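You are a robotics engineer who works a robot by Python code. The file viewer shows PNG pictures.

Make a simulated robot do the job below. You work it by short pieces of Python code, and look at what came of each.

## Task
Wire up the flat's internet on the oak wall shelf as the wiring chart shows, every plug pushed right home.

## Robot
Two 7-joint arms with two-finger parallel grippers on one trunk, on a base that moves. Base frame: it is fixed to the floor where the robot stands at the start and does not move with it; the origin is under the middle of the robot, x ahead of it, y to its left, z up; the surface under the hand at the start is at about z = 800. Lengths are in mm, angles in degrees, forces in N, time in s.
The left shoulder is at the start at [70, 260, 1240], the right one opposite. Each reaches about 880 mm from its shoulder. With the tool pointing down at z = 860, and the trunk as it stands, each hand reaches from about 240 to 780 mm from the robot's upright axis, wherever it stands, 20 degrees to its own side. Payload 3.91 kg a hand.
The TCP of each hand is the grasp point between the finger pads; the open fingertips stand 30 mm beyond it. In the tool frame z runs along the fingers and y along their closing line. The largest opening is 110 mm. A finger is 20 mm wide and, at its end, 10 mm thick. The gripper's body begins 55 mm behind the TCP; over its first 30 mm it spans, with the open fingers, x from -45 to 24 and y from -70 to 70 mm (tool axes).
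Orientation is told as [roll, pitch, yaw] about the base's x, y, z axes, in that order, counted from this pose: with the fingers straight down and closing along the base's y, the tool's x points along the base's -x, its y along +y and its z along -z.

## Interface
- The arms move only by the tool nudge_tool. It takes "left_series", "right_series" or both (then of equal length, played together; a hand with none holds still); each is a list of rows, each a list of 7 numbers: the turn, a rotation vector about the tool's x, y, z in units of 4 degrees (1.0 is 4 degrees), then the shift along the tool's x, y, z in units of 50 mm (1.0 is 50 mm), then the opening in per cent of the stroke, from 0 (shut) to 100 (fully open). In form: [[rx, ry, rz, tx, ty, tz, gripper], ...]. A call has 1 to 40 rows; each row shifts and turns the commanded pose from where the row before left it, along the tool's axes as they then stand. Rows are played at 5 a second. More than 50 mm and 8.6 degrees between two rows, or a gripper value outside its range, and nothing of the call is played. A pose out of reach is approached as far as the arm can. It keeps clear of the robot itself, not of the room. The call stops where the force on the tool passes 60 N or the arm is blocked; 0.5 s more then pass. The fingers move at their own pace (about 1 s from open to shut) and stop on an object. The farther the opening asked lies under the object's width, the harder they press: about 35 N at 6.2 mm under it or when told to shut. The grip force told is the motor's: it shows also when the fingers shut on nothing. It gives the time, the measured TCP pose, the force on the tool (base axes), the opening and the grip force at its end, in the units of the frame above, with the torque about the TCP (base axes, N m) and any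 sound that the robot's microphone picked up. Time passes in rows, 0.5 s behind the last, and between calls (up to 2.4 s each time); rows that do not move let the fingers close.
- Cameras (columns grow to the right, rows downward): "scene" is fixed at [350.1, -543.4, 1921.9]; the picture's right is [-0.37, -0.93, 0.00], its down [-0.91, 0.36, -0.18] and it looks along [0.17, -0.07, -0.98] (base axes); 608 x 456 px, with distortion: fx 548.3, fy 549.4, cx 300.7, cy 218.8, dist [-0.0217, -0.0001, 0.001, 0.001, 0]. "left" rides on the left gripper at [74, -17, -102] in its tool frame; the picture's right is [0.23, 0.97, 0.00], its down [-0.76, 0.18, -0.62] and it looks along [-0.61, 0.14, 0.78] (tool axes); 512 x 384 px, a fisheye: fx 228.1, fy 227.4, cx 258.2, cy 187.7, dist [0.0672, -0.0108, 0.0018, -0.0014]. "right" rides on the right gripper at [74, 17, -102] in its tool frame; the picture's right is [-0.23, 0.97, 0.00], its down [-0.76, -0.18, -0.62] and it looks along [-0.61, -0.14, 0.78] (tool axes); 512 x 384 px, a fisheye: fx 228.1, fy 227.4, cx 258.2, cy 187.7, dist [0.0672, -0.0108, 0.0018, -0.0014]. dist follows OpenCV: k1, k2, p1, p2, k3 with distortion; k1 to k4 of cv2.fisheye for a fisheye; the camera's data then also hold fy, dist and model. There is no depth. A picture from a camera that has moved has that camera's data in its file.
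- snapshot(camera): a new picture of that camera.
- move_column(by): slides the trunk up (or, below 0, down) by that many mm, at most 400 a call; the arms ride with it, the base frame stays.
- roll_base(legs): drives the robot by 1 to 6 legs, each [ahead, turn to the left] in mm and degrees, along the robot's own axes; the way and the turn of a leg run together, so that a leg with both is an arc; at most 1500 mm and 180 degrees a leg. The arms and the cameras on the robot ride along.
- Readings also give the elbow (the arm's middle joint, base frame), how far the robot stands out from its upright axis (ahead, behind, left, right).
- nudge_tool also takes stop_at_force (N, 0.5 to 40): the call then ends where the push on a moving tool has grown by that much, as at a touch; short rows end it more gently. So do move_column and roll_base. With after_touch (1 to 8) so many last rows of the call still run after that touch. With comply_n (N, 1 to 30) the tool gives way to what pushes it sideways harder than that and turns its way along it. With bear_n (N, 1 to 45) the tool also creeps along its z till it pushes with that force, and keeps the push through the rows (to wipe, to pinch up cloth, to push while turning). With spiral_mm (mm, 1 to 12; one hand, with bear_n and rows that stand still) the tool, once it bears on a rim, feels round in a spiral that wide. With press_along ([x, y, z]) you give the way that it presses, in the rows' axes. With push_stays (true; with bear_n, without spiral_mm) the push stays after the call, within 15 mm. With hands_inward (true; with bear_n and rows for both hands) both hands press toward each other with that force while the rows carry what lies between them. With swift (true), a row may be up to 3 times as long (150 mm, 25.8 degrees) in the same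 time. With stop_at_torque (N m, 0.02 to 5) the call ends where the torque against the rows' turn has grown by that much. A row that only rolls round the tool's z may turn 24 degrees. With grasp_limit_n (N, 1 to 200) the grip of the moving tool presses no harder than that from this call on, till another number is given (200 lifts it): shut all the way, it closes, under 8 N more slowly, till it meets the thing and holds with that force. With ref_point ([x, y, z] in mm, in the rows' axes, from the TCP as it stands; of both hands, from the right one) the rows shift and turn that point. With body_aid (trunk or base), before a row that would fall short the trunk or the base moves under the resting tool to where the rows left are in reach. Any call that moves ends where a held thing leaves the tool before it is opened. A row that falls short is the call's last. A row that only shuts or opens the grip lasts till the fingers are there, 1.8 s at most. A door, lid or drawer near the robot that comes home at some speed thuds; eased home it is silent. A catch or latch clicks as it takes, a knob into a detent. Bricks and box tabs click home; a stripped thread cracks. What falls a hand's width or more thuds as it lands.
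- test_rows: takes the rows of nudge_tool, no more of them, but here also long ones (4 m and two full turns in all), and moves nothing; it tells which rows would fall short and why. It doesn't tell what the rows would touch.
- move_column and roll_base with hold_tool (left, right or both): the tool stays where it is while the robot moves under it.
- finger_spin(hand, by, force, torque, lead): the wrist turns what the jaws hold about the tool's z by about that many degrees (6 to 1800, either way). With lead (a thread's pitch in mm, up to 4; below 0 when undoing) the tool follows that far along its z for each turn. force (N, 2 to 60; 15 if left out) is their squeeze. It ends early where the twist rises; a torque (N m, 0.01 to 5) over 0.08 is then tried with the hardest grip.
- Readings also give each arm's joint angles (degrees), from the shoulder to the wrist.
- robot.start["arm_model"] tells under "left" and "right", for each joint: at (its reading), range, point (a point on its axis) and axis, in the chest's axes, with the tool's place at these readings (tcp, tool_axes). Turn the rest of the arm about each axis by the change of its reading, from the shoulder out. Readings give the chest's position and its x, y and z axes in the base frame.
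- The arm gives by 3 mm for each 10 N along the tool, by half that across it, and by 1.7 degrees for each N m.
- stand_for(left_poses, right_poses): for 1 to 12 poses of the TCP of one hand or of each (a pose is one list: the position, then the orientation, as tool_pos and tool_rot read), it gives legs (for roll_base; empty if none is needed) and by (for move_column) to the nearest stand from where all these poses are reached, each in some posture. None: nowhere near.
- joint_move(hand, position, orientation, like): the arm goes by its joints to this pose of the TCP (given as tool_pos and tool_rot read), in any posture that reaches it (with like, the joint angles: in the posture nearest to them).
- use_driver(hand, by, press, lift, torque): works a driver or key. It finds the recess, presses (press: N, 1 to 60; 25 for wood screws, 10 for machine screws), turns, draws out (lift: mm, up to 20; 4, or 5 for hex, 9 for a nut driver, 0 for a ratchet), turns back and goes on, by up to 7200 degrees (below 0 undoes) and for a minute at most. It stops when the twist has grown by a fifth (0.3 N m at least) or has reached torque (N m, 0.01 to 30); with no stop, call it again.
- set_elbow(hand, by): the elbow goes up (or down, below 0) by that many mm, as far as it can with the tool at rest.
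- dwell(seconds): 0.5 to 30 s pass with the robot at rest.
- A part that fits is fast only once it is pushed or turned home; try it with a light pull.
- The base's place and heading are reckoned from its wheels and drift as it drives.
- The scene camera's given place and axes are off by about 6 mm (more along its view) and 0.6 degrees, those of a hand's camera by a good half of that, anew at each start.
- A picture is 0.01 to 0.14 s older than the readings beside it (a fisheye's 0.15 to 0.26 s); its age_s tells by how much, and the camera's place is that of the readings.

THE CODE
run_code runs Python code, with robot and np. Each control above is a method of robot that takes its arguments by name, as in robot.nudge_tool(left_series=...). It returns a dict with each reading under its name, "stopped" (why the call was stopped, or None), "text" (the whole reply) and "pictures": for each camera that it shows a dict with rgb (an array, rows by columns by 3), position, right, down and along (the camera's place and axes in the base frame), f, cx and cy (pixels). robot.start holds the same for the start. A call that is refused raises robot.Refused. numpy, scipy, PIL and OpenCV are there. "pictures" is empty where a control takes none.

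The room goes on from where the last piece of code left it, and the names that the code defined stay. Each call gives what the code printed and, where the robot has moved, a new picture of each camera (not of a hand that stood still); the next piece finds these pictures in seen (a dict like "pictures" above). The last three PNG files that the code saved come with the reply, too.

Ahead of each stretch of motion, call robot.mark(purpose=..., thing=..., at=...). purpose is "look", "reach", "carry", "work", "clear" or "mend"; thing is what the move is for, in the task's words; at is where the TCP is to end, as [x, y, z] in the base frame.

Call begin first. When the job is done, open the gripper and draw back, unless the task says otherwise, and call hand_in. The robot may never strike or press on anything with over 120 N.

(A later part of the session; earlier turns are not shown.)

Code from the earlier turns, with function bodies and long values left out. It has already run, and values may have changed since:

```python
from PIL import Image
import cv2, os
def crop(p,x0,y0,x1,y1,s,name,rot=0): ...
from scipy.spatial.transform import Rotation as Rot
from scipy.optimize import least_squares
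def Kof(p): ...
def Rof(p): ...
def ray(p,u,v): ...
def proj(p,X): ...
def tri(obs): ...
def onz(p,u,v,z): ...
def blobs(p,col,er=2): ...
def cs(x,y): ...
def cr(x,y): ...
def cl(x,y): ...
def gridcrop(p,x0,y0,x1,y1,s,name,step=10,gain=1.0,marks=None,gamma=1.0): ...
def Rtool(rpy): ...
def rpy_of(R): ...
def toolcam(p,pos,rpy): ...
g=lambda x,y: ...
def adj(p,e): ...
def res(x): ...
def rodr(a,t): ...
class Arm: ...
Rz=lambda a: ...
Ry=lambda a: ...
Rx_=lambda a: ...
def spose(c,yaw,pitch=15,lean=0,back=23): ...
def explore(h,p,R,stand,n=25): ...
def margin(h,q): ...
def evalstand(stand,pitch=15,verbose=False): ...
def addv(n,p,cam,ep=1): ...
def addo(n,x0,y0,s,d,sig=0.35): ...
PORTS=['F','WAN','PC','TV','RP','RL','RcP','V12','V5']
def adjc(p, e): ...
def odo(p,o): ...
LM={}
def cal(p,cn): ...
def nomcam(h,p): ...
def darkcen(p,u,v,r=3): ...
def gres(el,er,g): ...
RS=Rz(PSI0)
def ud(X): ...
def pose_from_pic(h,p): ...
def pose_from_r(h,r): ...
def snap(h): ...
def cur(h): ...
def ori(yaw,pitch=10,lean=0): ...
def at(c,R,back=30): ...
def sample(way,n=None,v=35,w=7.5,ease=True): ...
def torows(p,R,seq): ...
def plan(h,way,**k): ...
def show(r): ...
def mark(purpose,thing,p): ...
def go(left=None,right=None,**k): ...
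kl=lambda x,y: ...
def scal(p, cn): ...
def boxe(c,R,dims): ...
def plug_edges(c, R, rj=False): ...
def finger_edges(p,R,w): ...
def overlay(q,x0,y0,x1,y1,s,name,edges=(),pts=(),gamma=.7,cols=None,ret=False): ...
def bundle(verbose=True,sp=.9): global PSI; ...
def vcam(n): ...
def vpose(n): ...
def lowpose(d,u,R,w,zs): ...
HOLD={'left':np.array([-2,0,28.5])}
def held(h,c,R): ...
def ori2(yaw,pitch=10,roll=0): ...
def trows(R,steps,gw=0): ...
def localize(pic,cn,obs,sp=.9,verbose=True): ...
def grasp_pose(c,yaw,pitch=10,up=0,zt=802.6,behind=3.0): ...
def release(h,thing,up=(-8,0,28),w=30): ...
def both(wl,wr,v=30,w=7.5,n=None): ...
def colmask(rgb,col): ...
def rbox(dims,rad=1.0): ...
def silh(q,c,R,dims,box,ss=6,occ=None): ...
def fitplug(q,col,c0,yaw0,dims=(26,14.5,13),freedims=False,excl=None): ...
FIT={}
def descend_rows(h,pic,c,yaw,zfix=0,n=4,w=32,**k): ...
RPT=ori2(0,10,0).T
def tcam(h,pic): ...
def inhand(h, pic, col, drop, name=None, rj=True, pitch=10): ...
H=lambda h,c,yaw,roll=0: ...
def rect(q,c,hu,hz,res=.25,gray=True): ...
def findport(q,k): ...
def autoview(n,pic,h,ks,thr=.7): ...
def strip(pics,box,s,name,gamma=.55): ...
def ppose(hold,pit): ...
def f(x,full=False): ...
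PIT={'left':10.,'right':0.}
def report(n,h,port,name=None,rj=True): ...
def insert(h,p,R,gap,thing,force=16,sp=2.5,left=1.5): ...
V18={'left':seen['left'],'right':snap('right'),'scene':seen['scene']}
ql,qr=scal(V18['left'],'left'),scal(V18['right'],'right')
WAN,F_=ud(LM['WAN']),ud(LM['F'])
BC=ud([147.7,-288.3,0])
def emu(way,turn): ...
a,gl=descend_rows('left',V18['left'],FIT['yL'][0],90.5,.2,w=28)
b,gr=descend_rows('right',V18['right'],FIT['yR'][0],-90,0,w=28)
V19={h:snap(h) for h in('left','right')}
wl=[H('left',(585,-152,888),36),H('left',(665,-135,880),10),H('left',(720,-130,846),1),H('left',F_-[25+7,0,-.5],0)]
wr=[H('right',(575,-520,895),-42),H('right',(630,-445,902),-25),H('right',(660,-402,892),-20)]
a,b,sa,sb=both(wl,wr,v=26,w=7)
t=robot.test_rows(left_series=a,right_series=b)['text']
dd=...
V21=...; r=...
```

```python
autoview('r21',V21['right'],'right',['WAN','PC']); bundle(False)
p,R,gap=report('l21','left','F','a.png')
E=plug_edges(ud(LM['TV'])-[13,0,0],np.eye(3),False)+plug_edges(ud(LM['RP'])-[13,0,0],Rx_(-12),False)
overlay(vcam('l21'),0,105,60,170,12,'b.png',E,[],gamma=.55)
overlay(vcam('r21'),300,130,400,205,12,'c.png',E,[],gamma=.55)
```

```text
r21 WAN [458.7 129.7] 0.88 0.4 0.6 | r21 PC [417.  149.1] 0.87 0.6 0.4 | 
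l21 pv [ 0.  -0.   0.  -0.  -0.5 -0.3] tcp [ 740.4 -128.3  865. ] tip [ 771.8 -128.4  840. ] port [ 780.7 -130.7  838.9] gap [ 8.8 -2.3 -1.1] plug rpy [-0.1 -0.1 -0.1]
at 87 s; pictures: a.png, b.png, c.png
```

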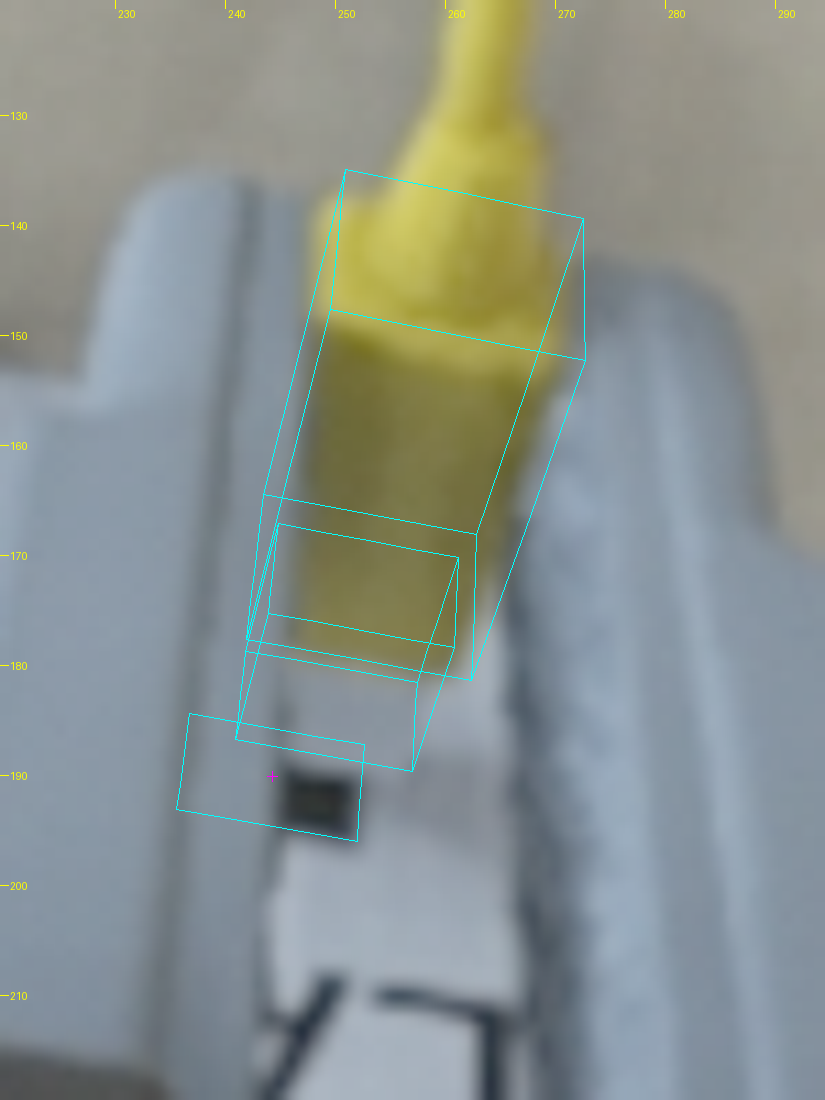

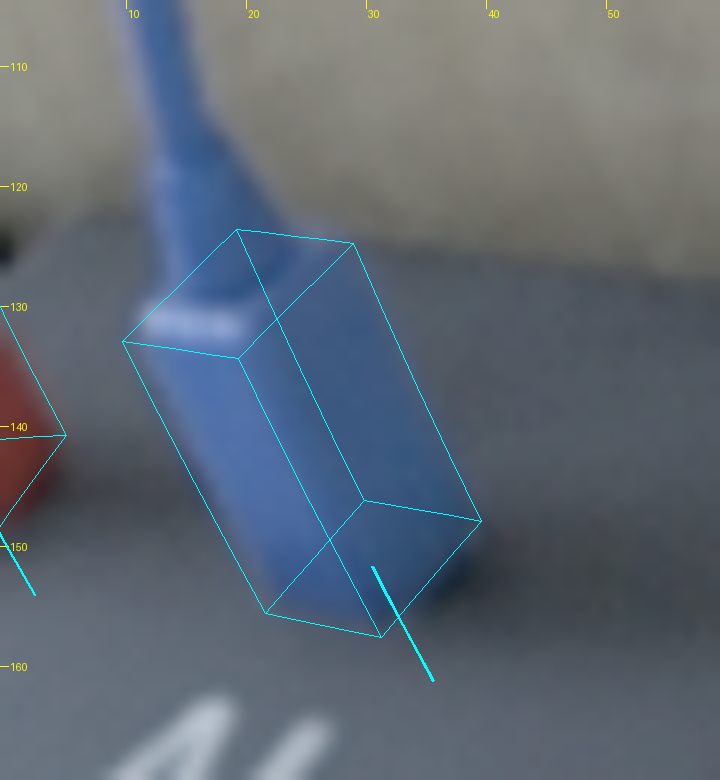

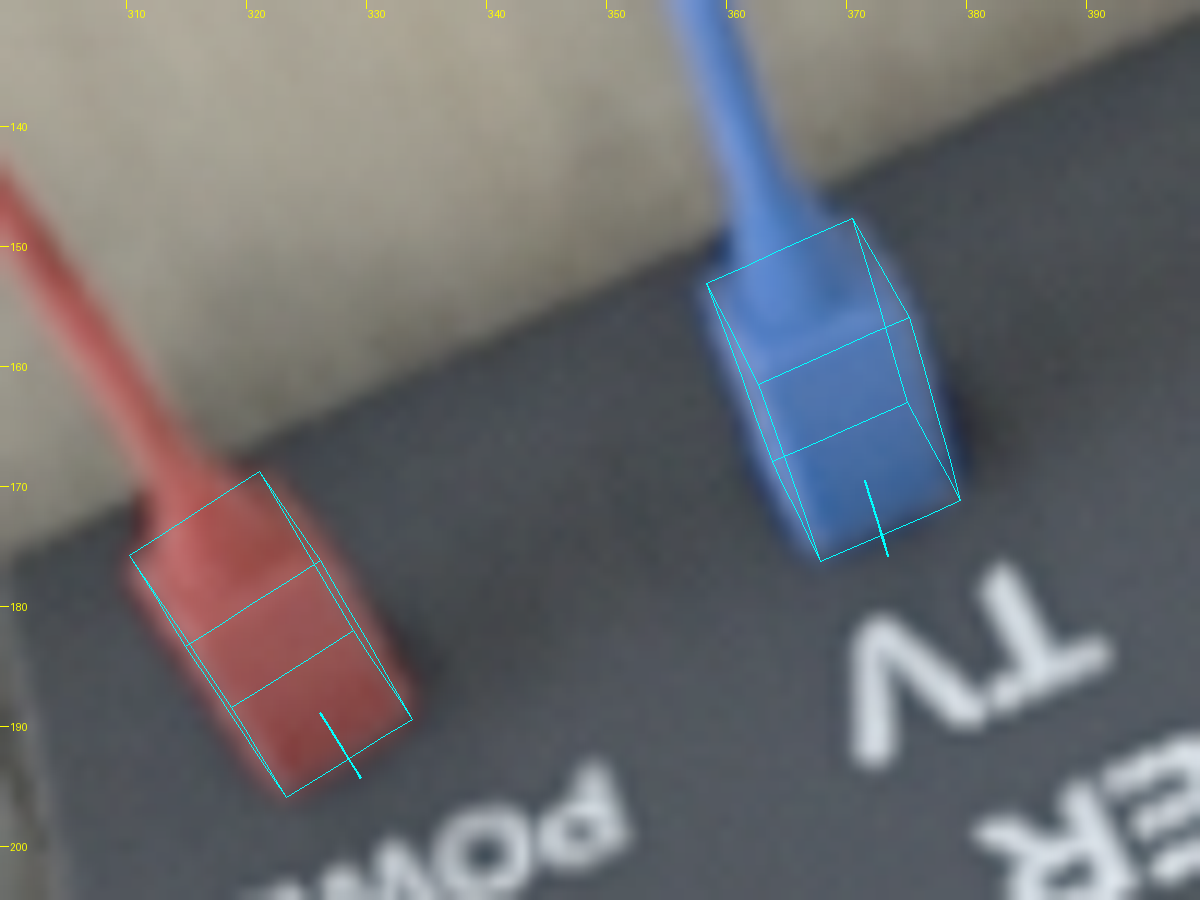

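```python
r=insert('left',p,R,np.array([8.3,-2.2,-.3]),'yellow cable plug',force=18,sp=2)
```

```text
approach stopped in row 2 (left hand): the force on the tool changed by as much as was asked; the commanded pose now lies on the row's line, as far along as the tool got [ 745.  -130.4  865. ]
t 93.6 stopped stopped in row 3 (left hand): it sank and bears again, or is held from two sides; the commanded pose is now the measured one
left [ 758.1 -130.7  867.7] [ 0.1 -6.   0.2] w 13.8 gf 35.2 F [-4.7  1.6  3. ] T [0.02, -0.08, 0.01] q [ 12.  -0.  -8.  87.  -5. -94.  24.] elb [ 449.  -25. 1037.]
right [ 650.9 -398.9  917.8] [ -0.1 -10.2 -19.9] w 13.7 gf 34.8 F [-0.4  0.6 -0.5] T [-0.02, -0.03, -0.03] q [  16.    4.  -46.   98.   27. -102.   27.] elb [ 360. -533. 1040.]
["left joints allow a turn about the tool's z of: [260.0, -220.0]", 'the left tool went since the first touch: [7.2, -2.0, 1.9]', 'heard: snap', 'stopped in row 3 (left hand): it sank and bears again, or is held from two sides; the commanded pose is now the measured one']
[ 760.  -131.5  867.7] body front [ 777.6 -131.5  842.3]
at 94 s; pictures: scene, left
```

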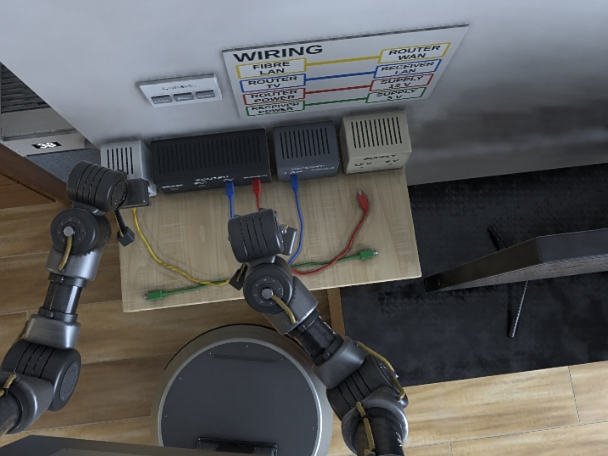

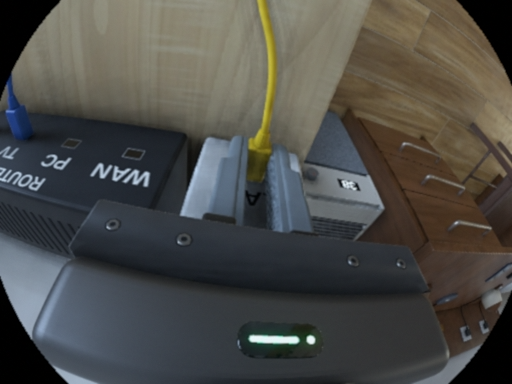

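```python
p,R=cur('left')
seq=[(p,R,30)]*2+sample([(p,R,30),(p+[-8,0,28],R,30),(np.array([700,-85,935.]),ori2(0,10),40)],v=30)
mark('clear','yellow cable plug',seq[-1][0]); r=go(left=torows(p,R,seq))
pr,Rr=cur('right'); mark('carry','yellow cable plug',Rz(20)@(pr-BC)+BC)
r=robot.roll_base(legs=[[0,20]]); show(r); print(r['robot x, y, heading'])
```

```text
t 96.8 stopped None
left [700.5 -85.7 931.5] [ -0.2 -10.    0.1] w 39.5 gf 0.2 F [ 0.1  0.2 -0.9] T [-0.01, -0.0, 0.01] q [   2.    1.   -4.  112.   -5. -104.   20.] elb [ 382.    1. 1022.]
right [ 652.  -399.8  917.2] [ -0.  -10.1 -19.9] w 13.7 gf 34.9 F [ 0.6 -0.3  0.1] T [0.03, -0.0, 0.01] q [  16.    4.  -46.   98.   27. -102.   27.] elb [ 360. -533. 1040.]
["left joints allow a turn about the tool's z of: [10.0, -170.0]"]
t 98.7 stopped None
left [615.9  73.1 931.2] [ -0.3 -10.   20.5] w 39.5 gf 0.0 F [-0.1  0.7  0.7] T [-0.02, -0.01, 0.01] q [   2.    1.   -4.  112.   -5. -104.   20.] elb [ 290.   44. 1023.]
right [ 680.  -239.5  918.2] [  0.  -10.1   0.6] w 13.7 gf 34.9 F [-0.3 -0.3 -0.2] T [0.02, -0.01, 0.0] q [  16.    4.  -46.   99.   27. -102.   27.] elb [ 454. -465. 1041.]
[148.1, -289.5, -6.6]
at 99 s; pictures: scene, right, left
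```

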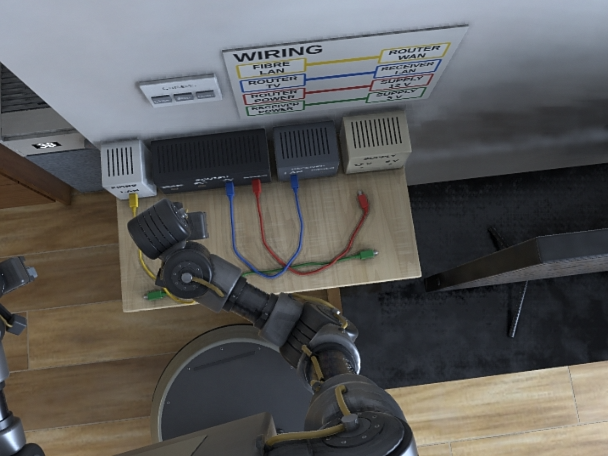

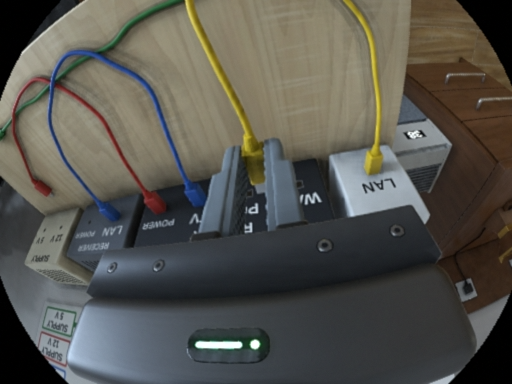

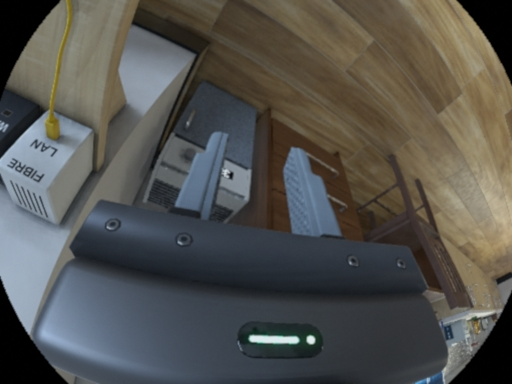

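```python
V22=dict(seen); q=scal(V22['right'],'right')
for k in('V5','V12','RcP','PC','WAN'): print(k,findport(q,k))
E=sum([plug_edges(ud(LM[k])-[13.8,0,0],Rx_(-12) if k=='RP' else np.eye(3),False) for k in('TV','RP','RL','F')],[])
overlay(q,10,130,250,290,5.6,'a.png',E,[ud(LM[k]) for k in PORTS],gamma=.6)
overlay(q,220,120,440,240,6,'b.png',E,[ud(LM[k]) for k in PORTS+['roBL','fBR','fBL']],gamma=.6)
overlay(scal(V22['left'],'left'),0,80,130,230,7,'c.png',E,[ud(LM[k]) for k in PORTS+['roBL','fBR','fBL','fTL','fTR']],gamma=.6)
```

```text
V5 (array([ 44.2, 229.6]), 0.8617944121360779, np.float64(3.8000000000000003), np.float64(0.8))
V12 (array([ 60.6, 226.8]), 0.8889089822769165, np.float64(2.6), np.float64(0.4))
RcP (array([ 89.2, 221.7]), 0.9142118692398071, np.float64(2.0), np.float64(-0.2))
PC (array([246.2, 193.4]), 0.4206675589084625, np.float64(1.4000000000000001), np.float64(-2.2))
WAN (array([287.9, 192.7]), 0.2096528857946396, np.float64(-8.0), np.float64(7.4))
at 99 s; pictures: a.png, b.png, c.png
```

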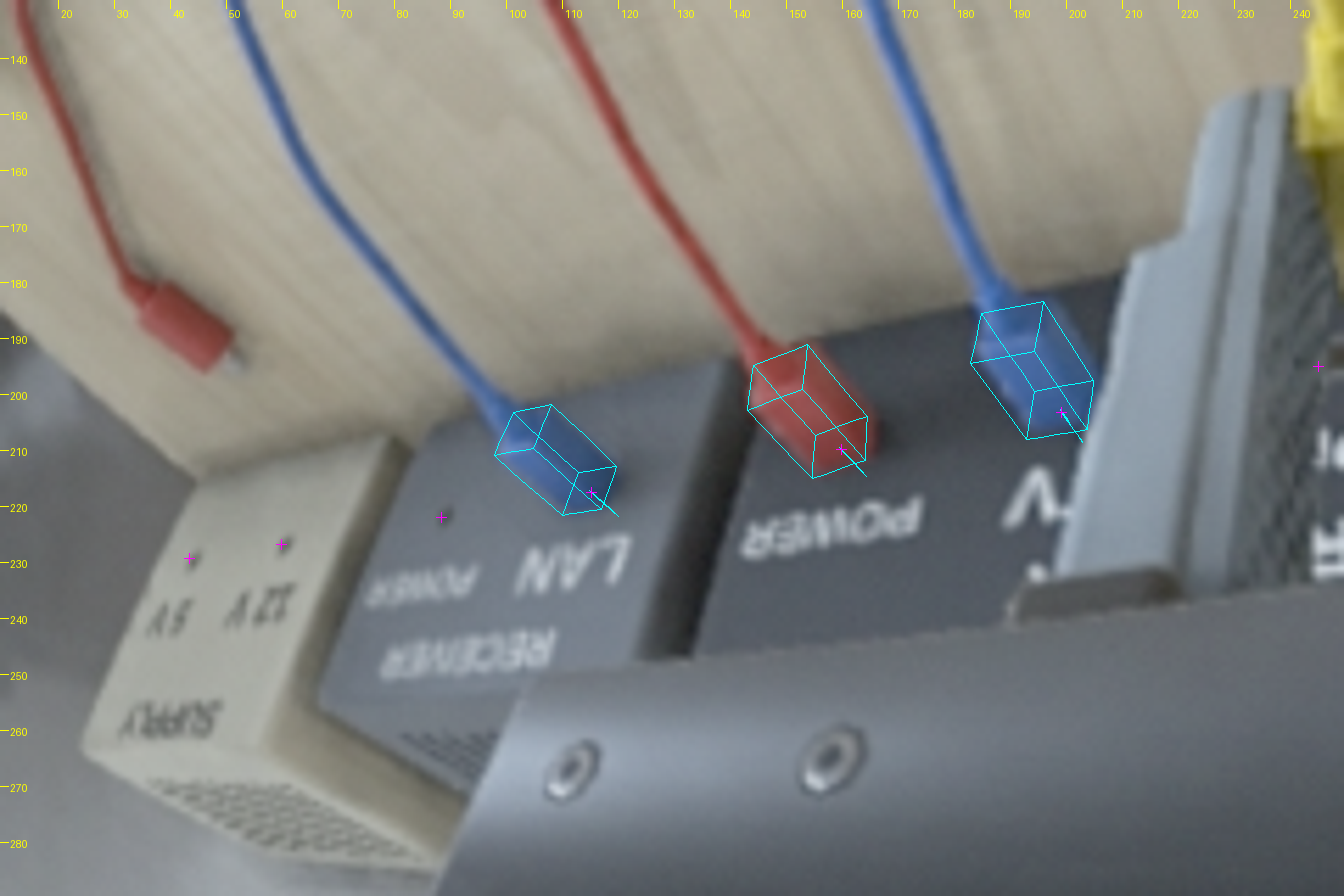

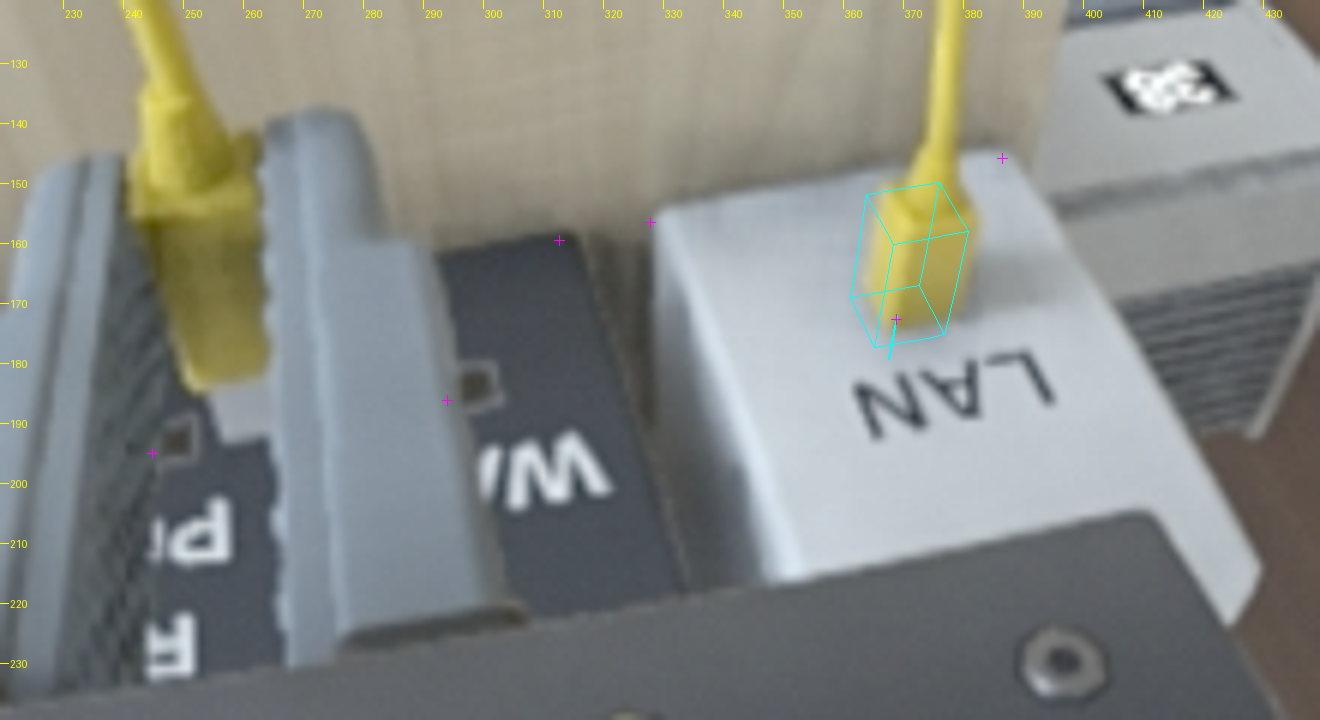

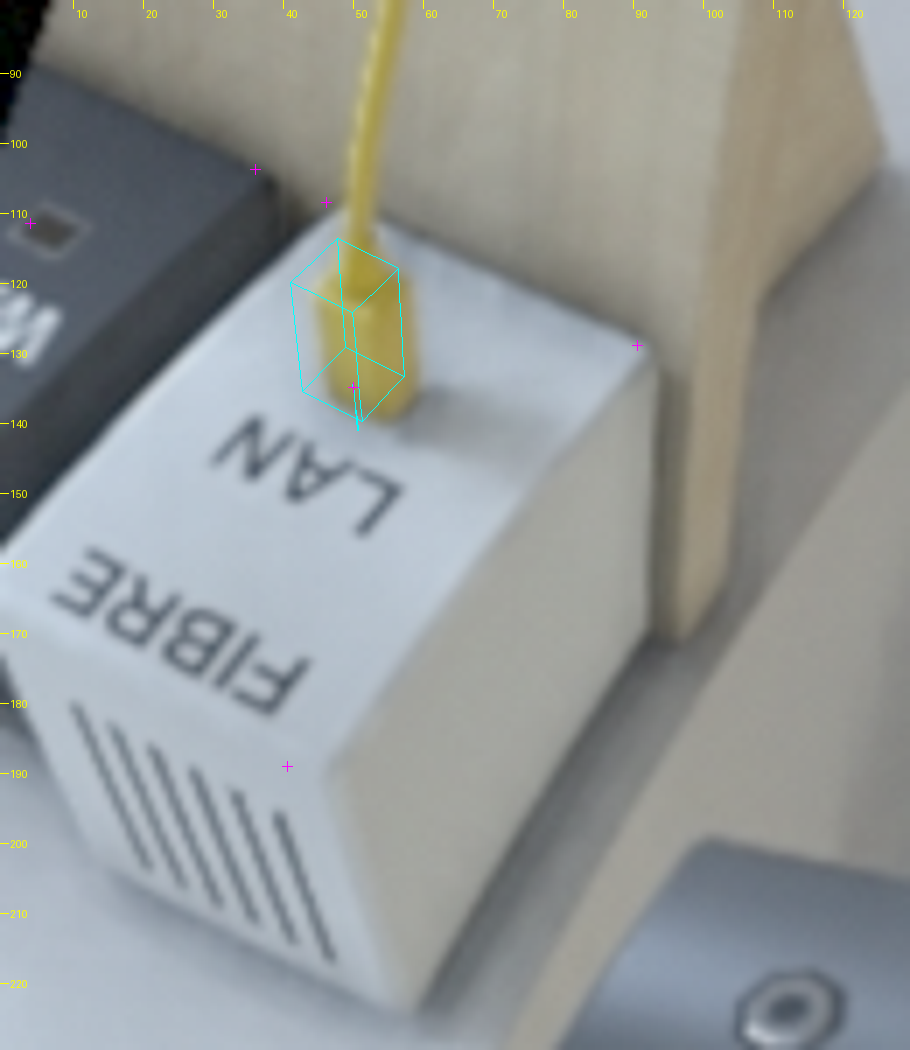

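```python
LAB={}
for nm,k,vn,hu in[('WANt','WAN','l16',22),('PCt','PC','l16',15),('TVt','TV','r12',15),('RPt','RP','l16',22),('RLt','RL','l8',18),('RcPt','RcP','l8',22),('V12t','V12','r13',18),('V5t','V5','r13',15),('Ft','F','l16',18)]:
    c=ud(LM[k])+[0,0,19]; LAB[nm]=(c,hu,rect(vcam(vn),c,hu,9,.25).astype(np.float32))
o=Image.new('L',(1400,160)); x=0
for nm,(c,hu,T) in LAB.items():
    o.paste(Image.fromarray(np.clip((T-T.min())/(T.max()-T.min())*255,0,255).astype(np.uint8)),(x,0)); x+=T.shape[1]+2
o.save('a.png')
def findlab(q,nm):
    c,hu,T=LAB[nm]; A=rect(q,c,hu+8,17,.25).astype(np.float32); m=cv2.matchTemplate(A,T,cv2.TM_CCOEFF_NORMED); j,i=np.unravel_index(m.argmax(),m.shape)
    du=-(i-(m.shape[1]-1)/2)*.25; dz=-(j-(m.shape[0]-1)/2)*.25; return proj(q,c+[0,du,dz])[0],float(m.max()),du,dz
OFF=np.array([-2.,2,0])   # reading minus map, after the turn
def locate(pic,h,thr=.78,extra=()):
    base=dict(pic); base['position']=pic['position']-RS@OFF; q=scal(base,h); X=[];U=[];used=[]
    for k in PORTS+list(LAB):
        c=LAB[k][0] if k in LAB else ud(LM[k]); uv=proj(q,c)[0]
        if not(5<uv[0]<507 and 5<uv[1]<300): continue
        uv,sc,du,dz=findlab(q,k) if k in LAB else findport(q,k)
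        if sc>thr and abs(du)<7 and abs(dz)<6.5: X.append(c);U.append(uv);used.append(k)
    for k,c,uv in extra: X.append(c);U.append(uv);used.append(k)
    if not X: print('no landmarks'); return q,*pose_from_pic(h,base)
    f=lambda e:np.r_[((proj(scal(adjc(base,e),h),np.array(X))-U)/.4).ravel(),e/[.15,.15,.15,1.2,1.2,1.2]]
    s=least_squares(f,np.zeros(6),loss='soft_l1',f_scale=2); b2=adjc(base,s.x); p,R=pose_from_pic(h,b2)
    print('located',p,'reading-map',pose_from_pic(h,pic)[0]-p,{k:np.round(v*.4,1).tolist() for k,v in zip(used,s.fun[:-6].reshape(-1,2))})
    return scal(b2,h),p,R
q,p,R=locate(V22['right'],'right')
WAN=ud(LM['WAN'])
seq=sample([(p,R,0),H('right',(722,-220,850),0),H('right',WAN-[25+11,0,-.8],0)],v=22); rows=torows(p,R,seq); t=robot.test_rows(right_series=rows)['text']; print(t)
if 'every row' in t:
    mark('carry','yellow cable plug',seq[-1][0]+OFF); r=go(right=rows)
    V23={'right':snap('right')}; q,p,R=locate(V23['right'],'right')
    def rep2(q,p,R,h,port,name,rj=True):
        Rp=R@ori2(0,PIT[h],0).T; c=p+R@HOLD[h]; P_=ud(LM[port]); tip=c+Rp[:,0]*(25 if rj else 22.5)
        print('tip',tip,'port',P_,'gap',P_-tip,'plug rpy',Rot.from_matrix(Rp).as_euler('xyz',degrees=True))
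        hu,hz=(6.2,4.4) if rj else (3,3); V=[P_+[0,a*hu,b*hz] for a,b in((1,1),(1,-1),(-1,-1),(-1,1),(1,1))]
        overlay(q,220,120,295,220,11,name,plug_edges(c,Rp,rj)+list(zip(V,V[1:])),[P_],gamma=.55); return P_-tip
    gap=rep2(q,p,R,'right','WAN','b.png')
```

```text
located [ 681.6 -242.5  918. ] reading-map [-2.3  2.7 -0.2] {'RcP': [-0.0, 0.0], 'V12': [-0.1, -0.1], 'V5': [-0.2, 0.0], 'PCt': [0.1, 0.1], 'RPt': [0.2, -0.1], 'RLt': [0.0, -0.2], 'RcPt': [-0.1, -0.1], 'V12t': [0.0, 0.0], 'V5t': [0.0, -0.0], 'Ft': [-0.1, 0.2]}
every row is in reach
t 100.2 stopped None
left [616.   72.7 931.2] [ -0.2 -10.   20.5] w 39.5 gf 0.0 F [ 0.5 -0.1 -0.5] T [0.01, -0.02, 0.01] q [   2.    1.   -4.  112.   -5. -104.   20.] elb [ 288.   41. 1022.]
right [ 733.6 -214.5  865.4] [ 0.  -9.9  0.5] w 13.7 gf 34.9 F [-1.1  0.4  0.1] T [0.0, -0.01, 0.01] q [ 18.  -5. -36.  77.  23. -88.  21.] elb [ 462. -406. 1054.]
["right joints allow a turn about the tool's z of: [30.0, -360.0]"]
located [ 734.2 -218.5  864.4] reading-map [0.7 4.  1.3] {'TVt': [-0.1, 0.1], 'RPt': [-0.2, -0.3]}
tip [ 768.  -218.4  838.6] port [ 781.1 -216.6  838.9] gap [13.   1.8  0.3] plug rpy [-0.1  0.   0.2]
at 100 s; pictures: scene, right, a.png, b.png
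```

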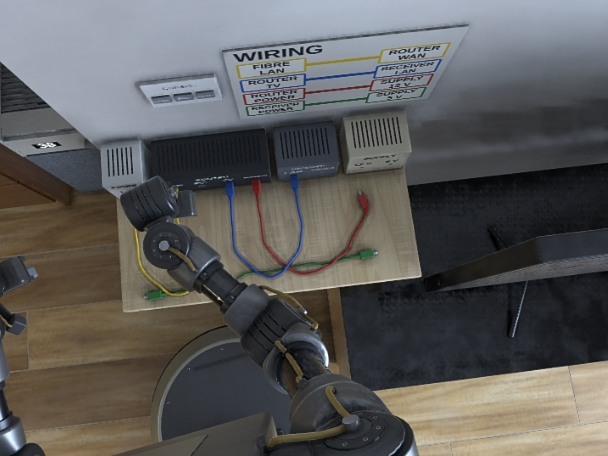

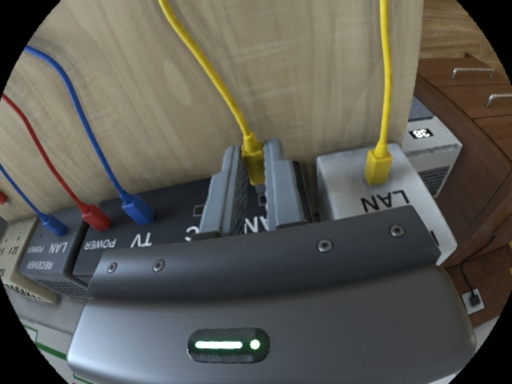

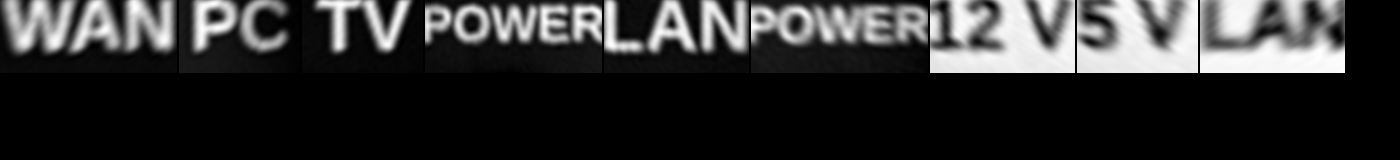

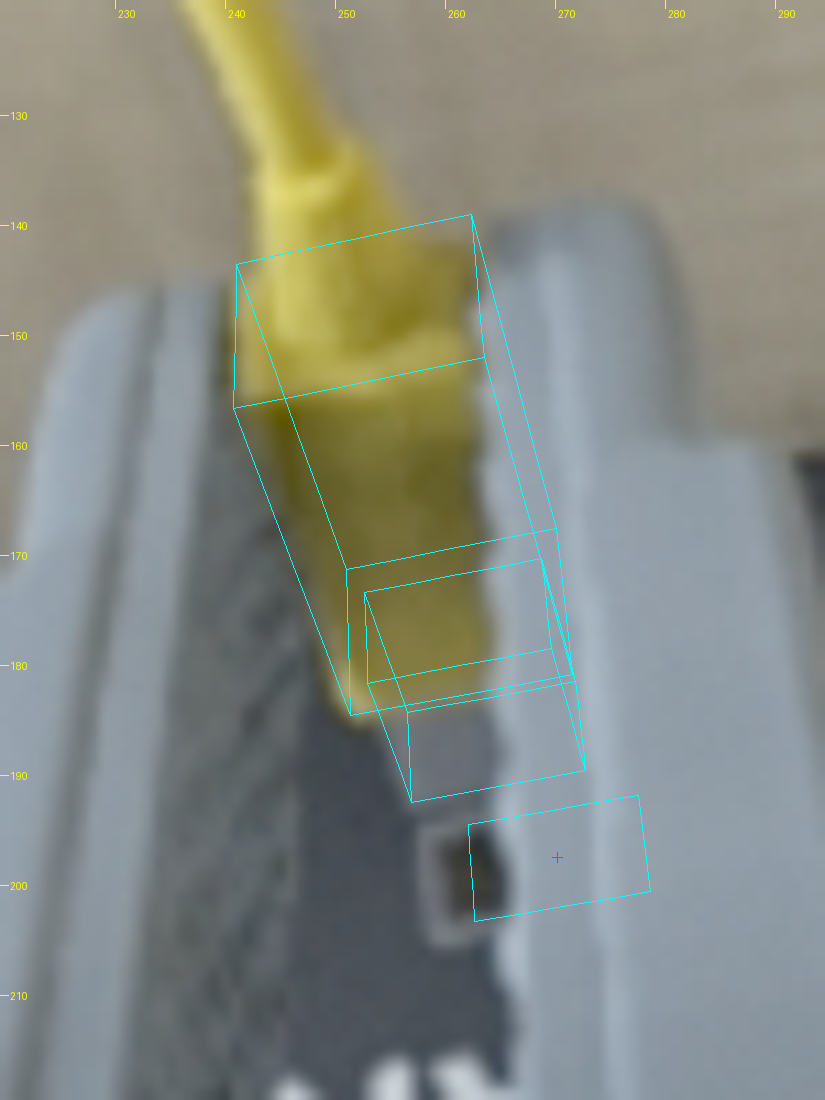

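```python
q,p,R=locate(V23['right'],'right',thr=.7,extra=[('edge',WAN+[0,-6.2,0],(259.9,199.6))]*2)
gap=rep2(q,p,R,'right','WAN','b.png')
```

```text
located [ 733.  -216.5  865.3] reading-map [1.8 2.1 0.3] {'TVt': [-0.6, 0.2], 'RPt': [-0.2, -0.1], 'Ft': [-0.3, 0.5], 'edge': [0.4, -0.4]}
tip [ 766.9 -216.5  839.5] port [ 781.1 -216.6  838.9] gap [14.1 -0.1 -0.6] plug rpy [-0.1  0.   0.1]
at 100 s; pictures: b.png
```

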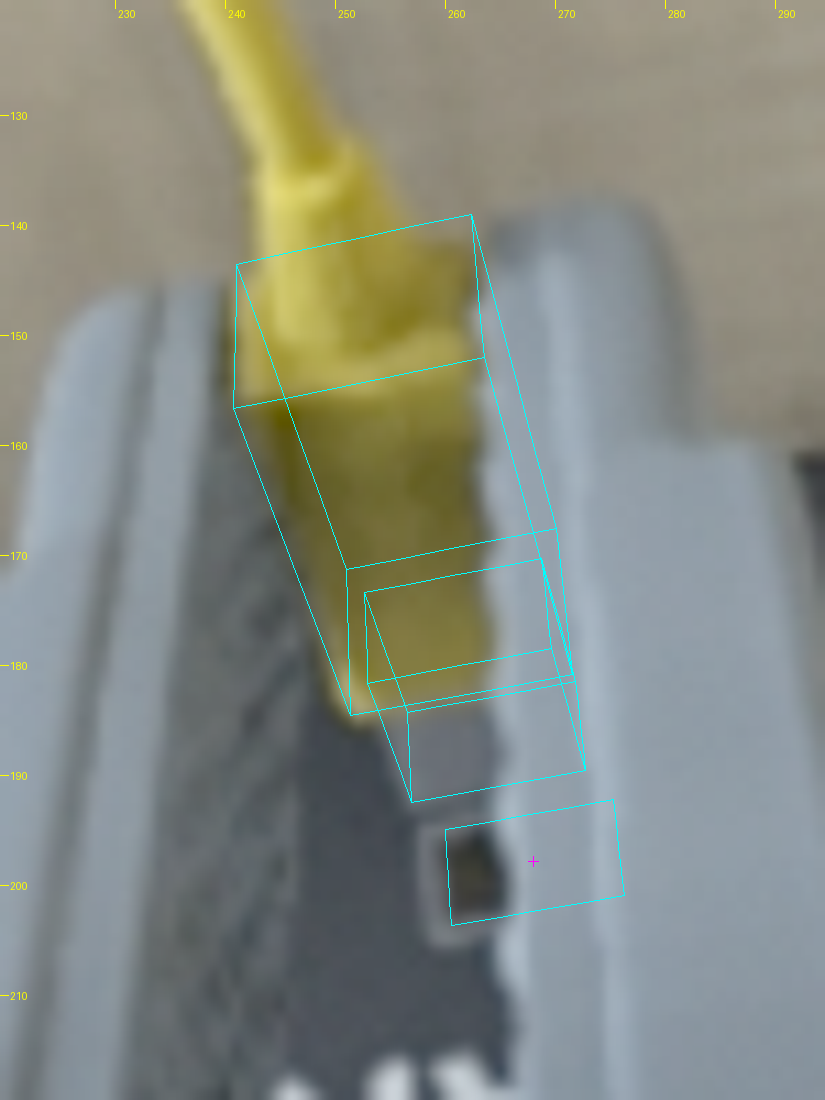

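```python
r=insert('right',p,R,np.array([12,-.2,.5]),'yellow cable plug',force=18,sp=2.5)
```

```text
approach None [ 743.  -214.4  864.5]
t 105.0 stopped stopped in row 3 (right hand): it sank and bears again, or is held from two sides; the commanded pose is now the measured one
left [615.5  71.1 932.2] [ -0.2 -10.1  20.5] w 39.5 gf 0.1 F [-0.5  0.6 -1.6] T [-0.02, 0.04, 0.03] q [   2.    1.   -4.  112.   -5. -104.   20.] elb [ 290.   40. 1026.]
right [ 756.9 -214.6  866.4] [ 0.3 -7.1  0.7] w 13.7 gf 34.8 F [-6.1  0.   2.5] T [-0.03, 0.06, 0.04] q [ 22.  -8. -29.  71.  20. -88.  18.] elb [ 478. -387. 1063.]
["right joints allow a turn about the tool's z of: [0.0, -350.0]", 'the right tool went since the first touch: [9.6, -3.2, 1.5]', 'heard: snap', 'stopped in row 3 (right hand): it sank and bears again, or is held from two sides; the commanded pose is now the measured one']
[ 757.5 -214.1  867.2] body front [ 778.1 -213.9  841. ]
at 105 s; pictures: scene, right
```

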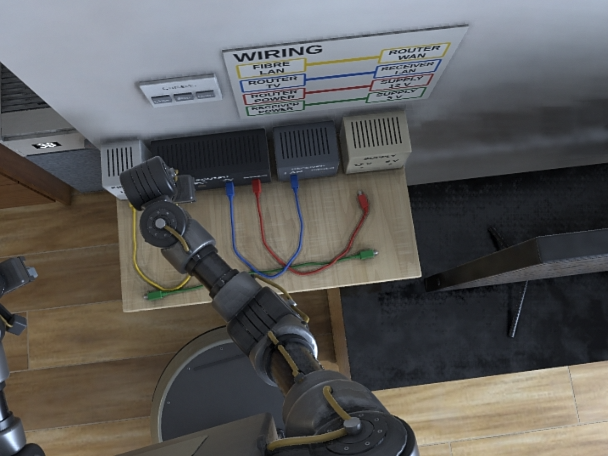

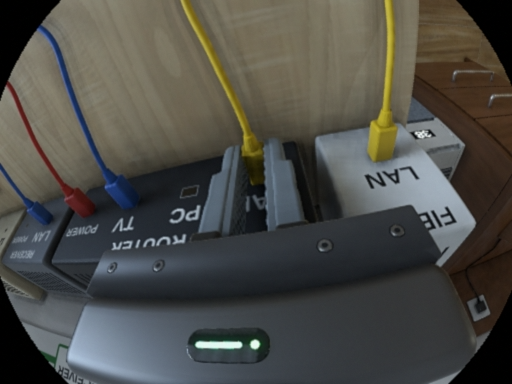

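```python
V24=dict(seen); Sc=scal(V24['scene'],'scene')
def scenefit(Sc,col,px,yaws):
    c0=onz(Sc,*px,806.5); return min((fitplug(Sc,col,c0,y) for y in yaws),key=lambda a:a[3])
FIT['rR']=scenefit(Sc,'r',(363,201),(10,25,40)); FIT['gR']=scenefit(Sc,'g',(366,254),(-88,)); FIT['gL']=scenefit(Sc,'g',(154,295),(92,))
for k in('rR','gR','gL'): print(k,FIT[k])
E=sum([plug_edges(FIT[k][0],Rz(FIT[k][1])) for k in('rR','gR','gL')],[])
overlay(Sc,290,160,420,290,8,'a.png',E,[],gamma=.8); overlay(Sc,110,230,300,320,7,'b.png',E,[],gamma=.8)
```

```text
rR (array([ 716.3, -602.1,  806.5]), np.float64(9.242984260303693), None, np.float64(25.5))
gR (array([ 604.6, -593.6,  806.5]), np.float64(-85.7205739775873), None, np.float64(12.5))
gL (array([ 571. , -153. ,  806.5]), np.float64(93.44530989665017), None, np.float64(11.2))
at 105 s; pictures: a.png, b.png
```

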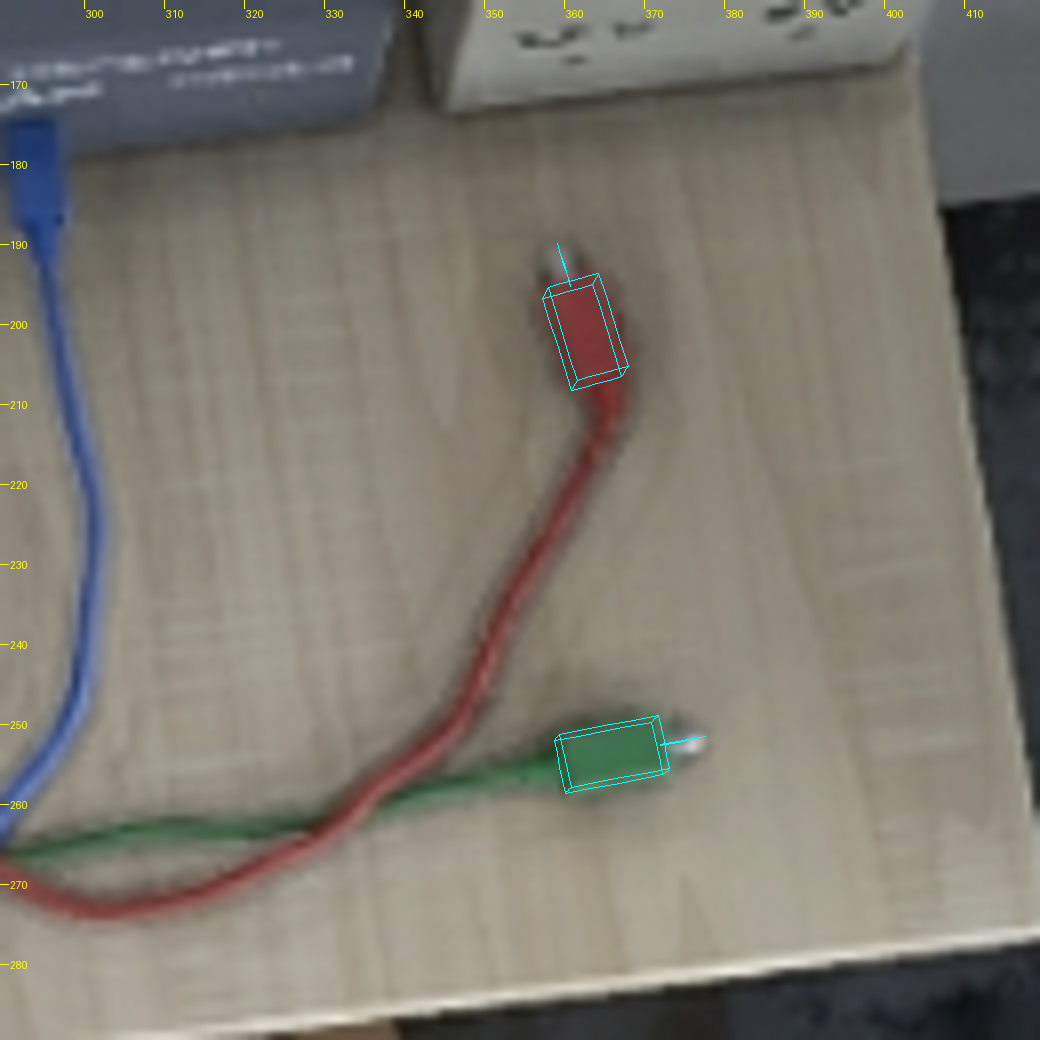

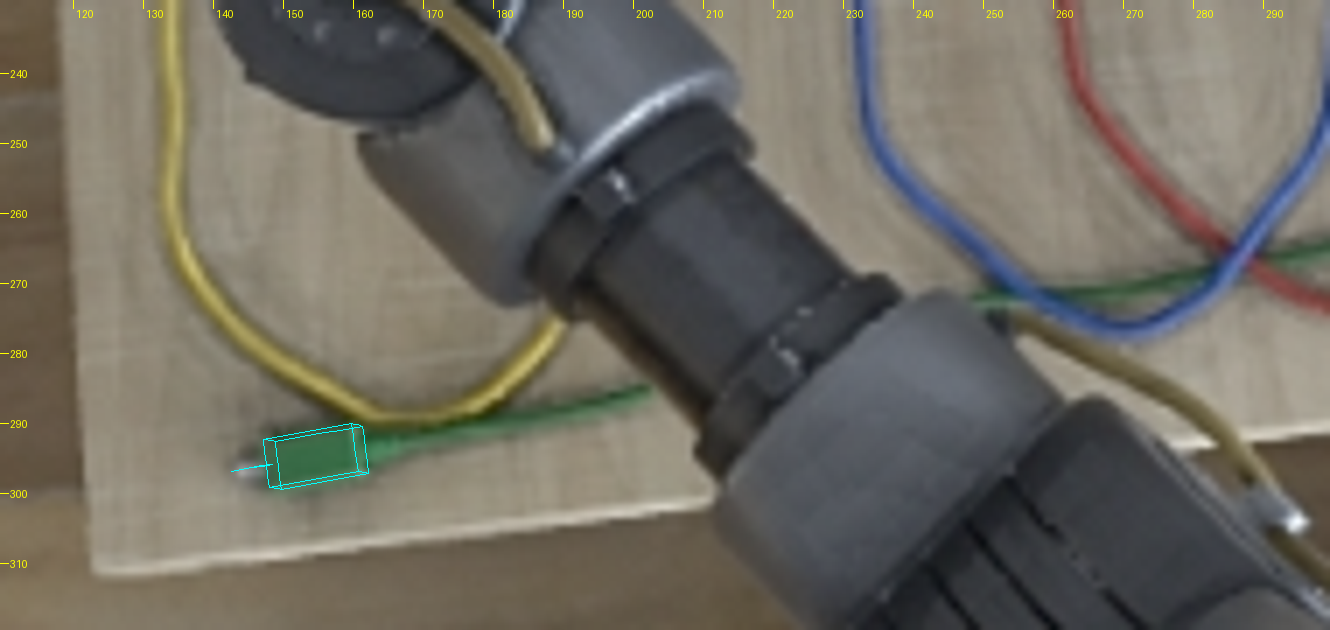

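```python
OFF=np.array([-.5,2.4,0])
r=release('right','yellow cable plug',(-8,0,28))
gr=grasp_pose(FIT['rR'][0]+OFF,9,up=28)
b,sb=plan('right',[(np.array([722,-300,915.]),ori2(2,10),32),(np.array([705,-540,905.]),ori2(8,10),32),(*gr,32)],v=38)
t=robot.test_rows(right_series=b)['text']; print(len(b),t)
if 'every row' in t:
    mark('reach','red cable plug',gr[0]); r=go(right=b)
    V25={'right':snap('right')}; q,p,R=locate(V25['right'],'right')
    FIT['rR']=fitplug(q,'r',FIT['rR'][0],9); print(FIT['rR'])
    overlay(q,190,75,340,230,7,'a.png',plug_edges(FIT['rR'][0],Rz(FIT['rR'][1]))+finger_edges(p,R,33),[ud(LM[k]) for k in PORTS])
```

```text
t 107.7 stopped None
left [616.2  71.5 932.3] [ -0.3 -10.   20.5] w 39.5 gf 0.1 F [ 0.5 -0.7  0.2] T [0.01, 0.0, 0.03] q [   2.    1.   -4.  112.   -5. -104.   20.] elb [ 290.   40. 1026.]
right [ 750.5 -216.2  893.6] [ 0.3 -7.2  0.7] w 29.8 gf 0.1 F [ 0.3 -0.3  0.4] T [-0.01, -0.04, -0.02] q [ 21.  -6. -32.  78.  22. -94.  20.] elb [ 482. -399. 1062.]
["right joints allow a turn about the tool's z of: [70.0, -290.0]"]
15 every row is in reach
t 111.2 stopped None
left [616.   71.2 932.4] [ -0.2 -10.   20.5] w 39.5 gf 0.0 F [ 0.4 -1.1  0.6] T [-0.01, -0.03, -0.01] q [   2.    1.   -4.  112.   -5. -104.   20.] elb [ 290.   40. 1026.]
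right [ 702.3 -599.8  860.1] [ 0.1 -9.4  9.2] w 31.7 gf 0.0 F [ 0.7  0.6 -0.3] T [-0.0, 0.01, -0.01] q [  5.  -2.  30.  97.  15. -92. -45.] elb [ 393. -475. 1020.]
["right joints allow a turn about the tool's z of: [270.0, -200.0]"]
located [ 702.7 -602.2  860.4] reading-map [ 1.3  4.2 -0. ] {'V12': [-0.3, -0.2], 'TVt': [-0.1, 0.2], 'RPt': [0.3, -0.0]}
(array([ 717.4, -604.1,  806.5]), np.float64(10.912647896184128), None, np.float64(78.4))
at 111 s; pictures: scene, right, a.png
```

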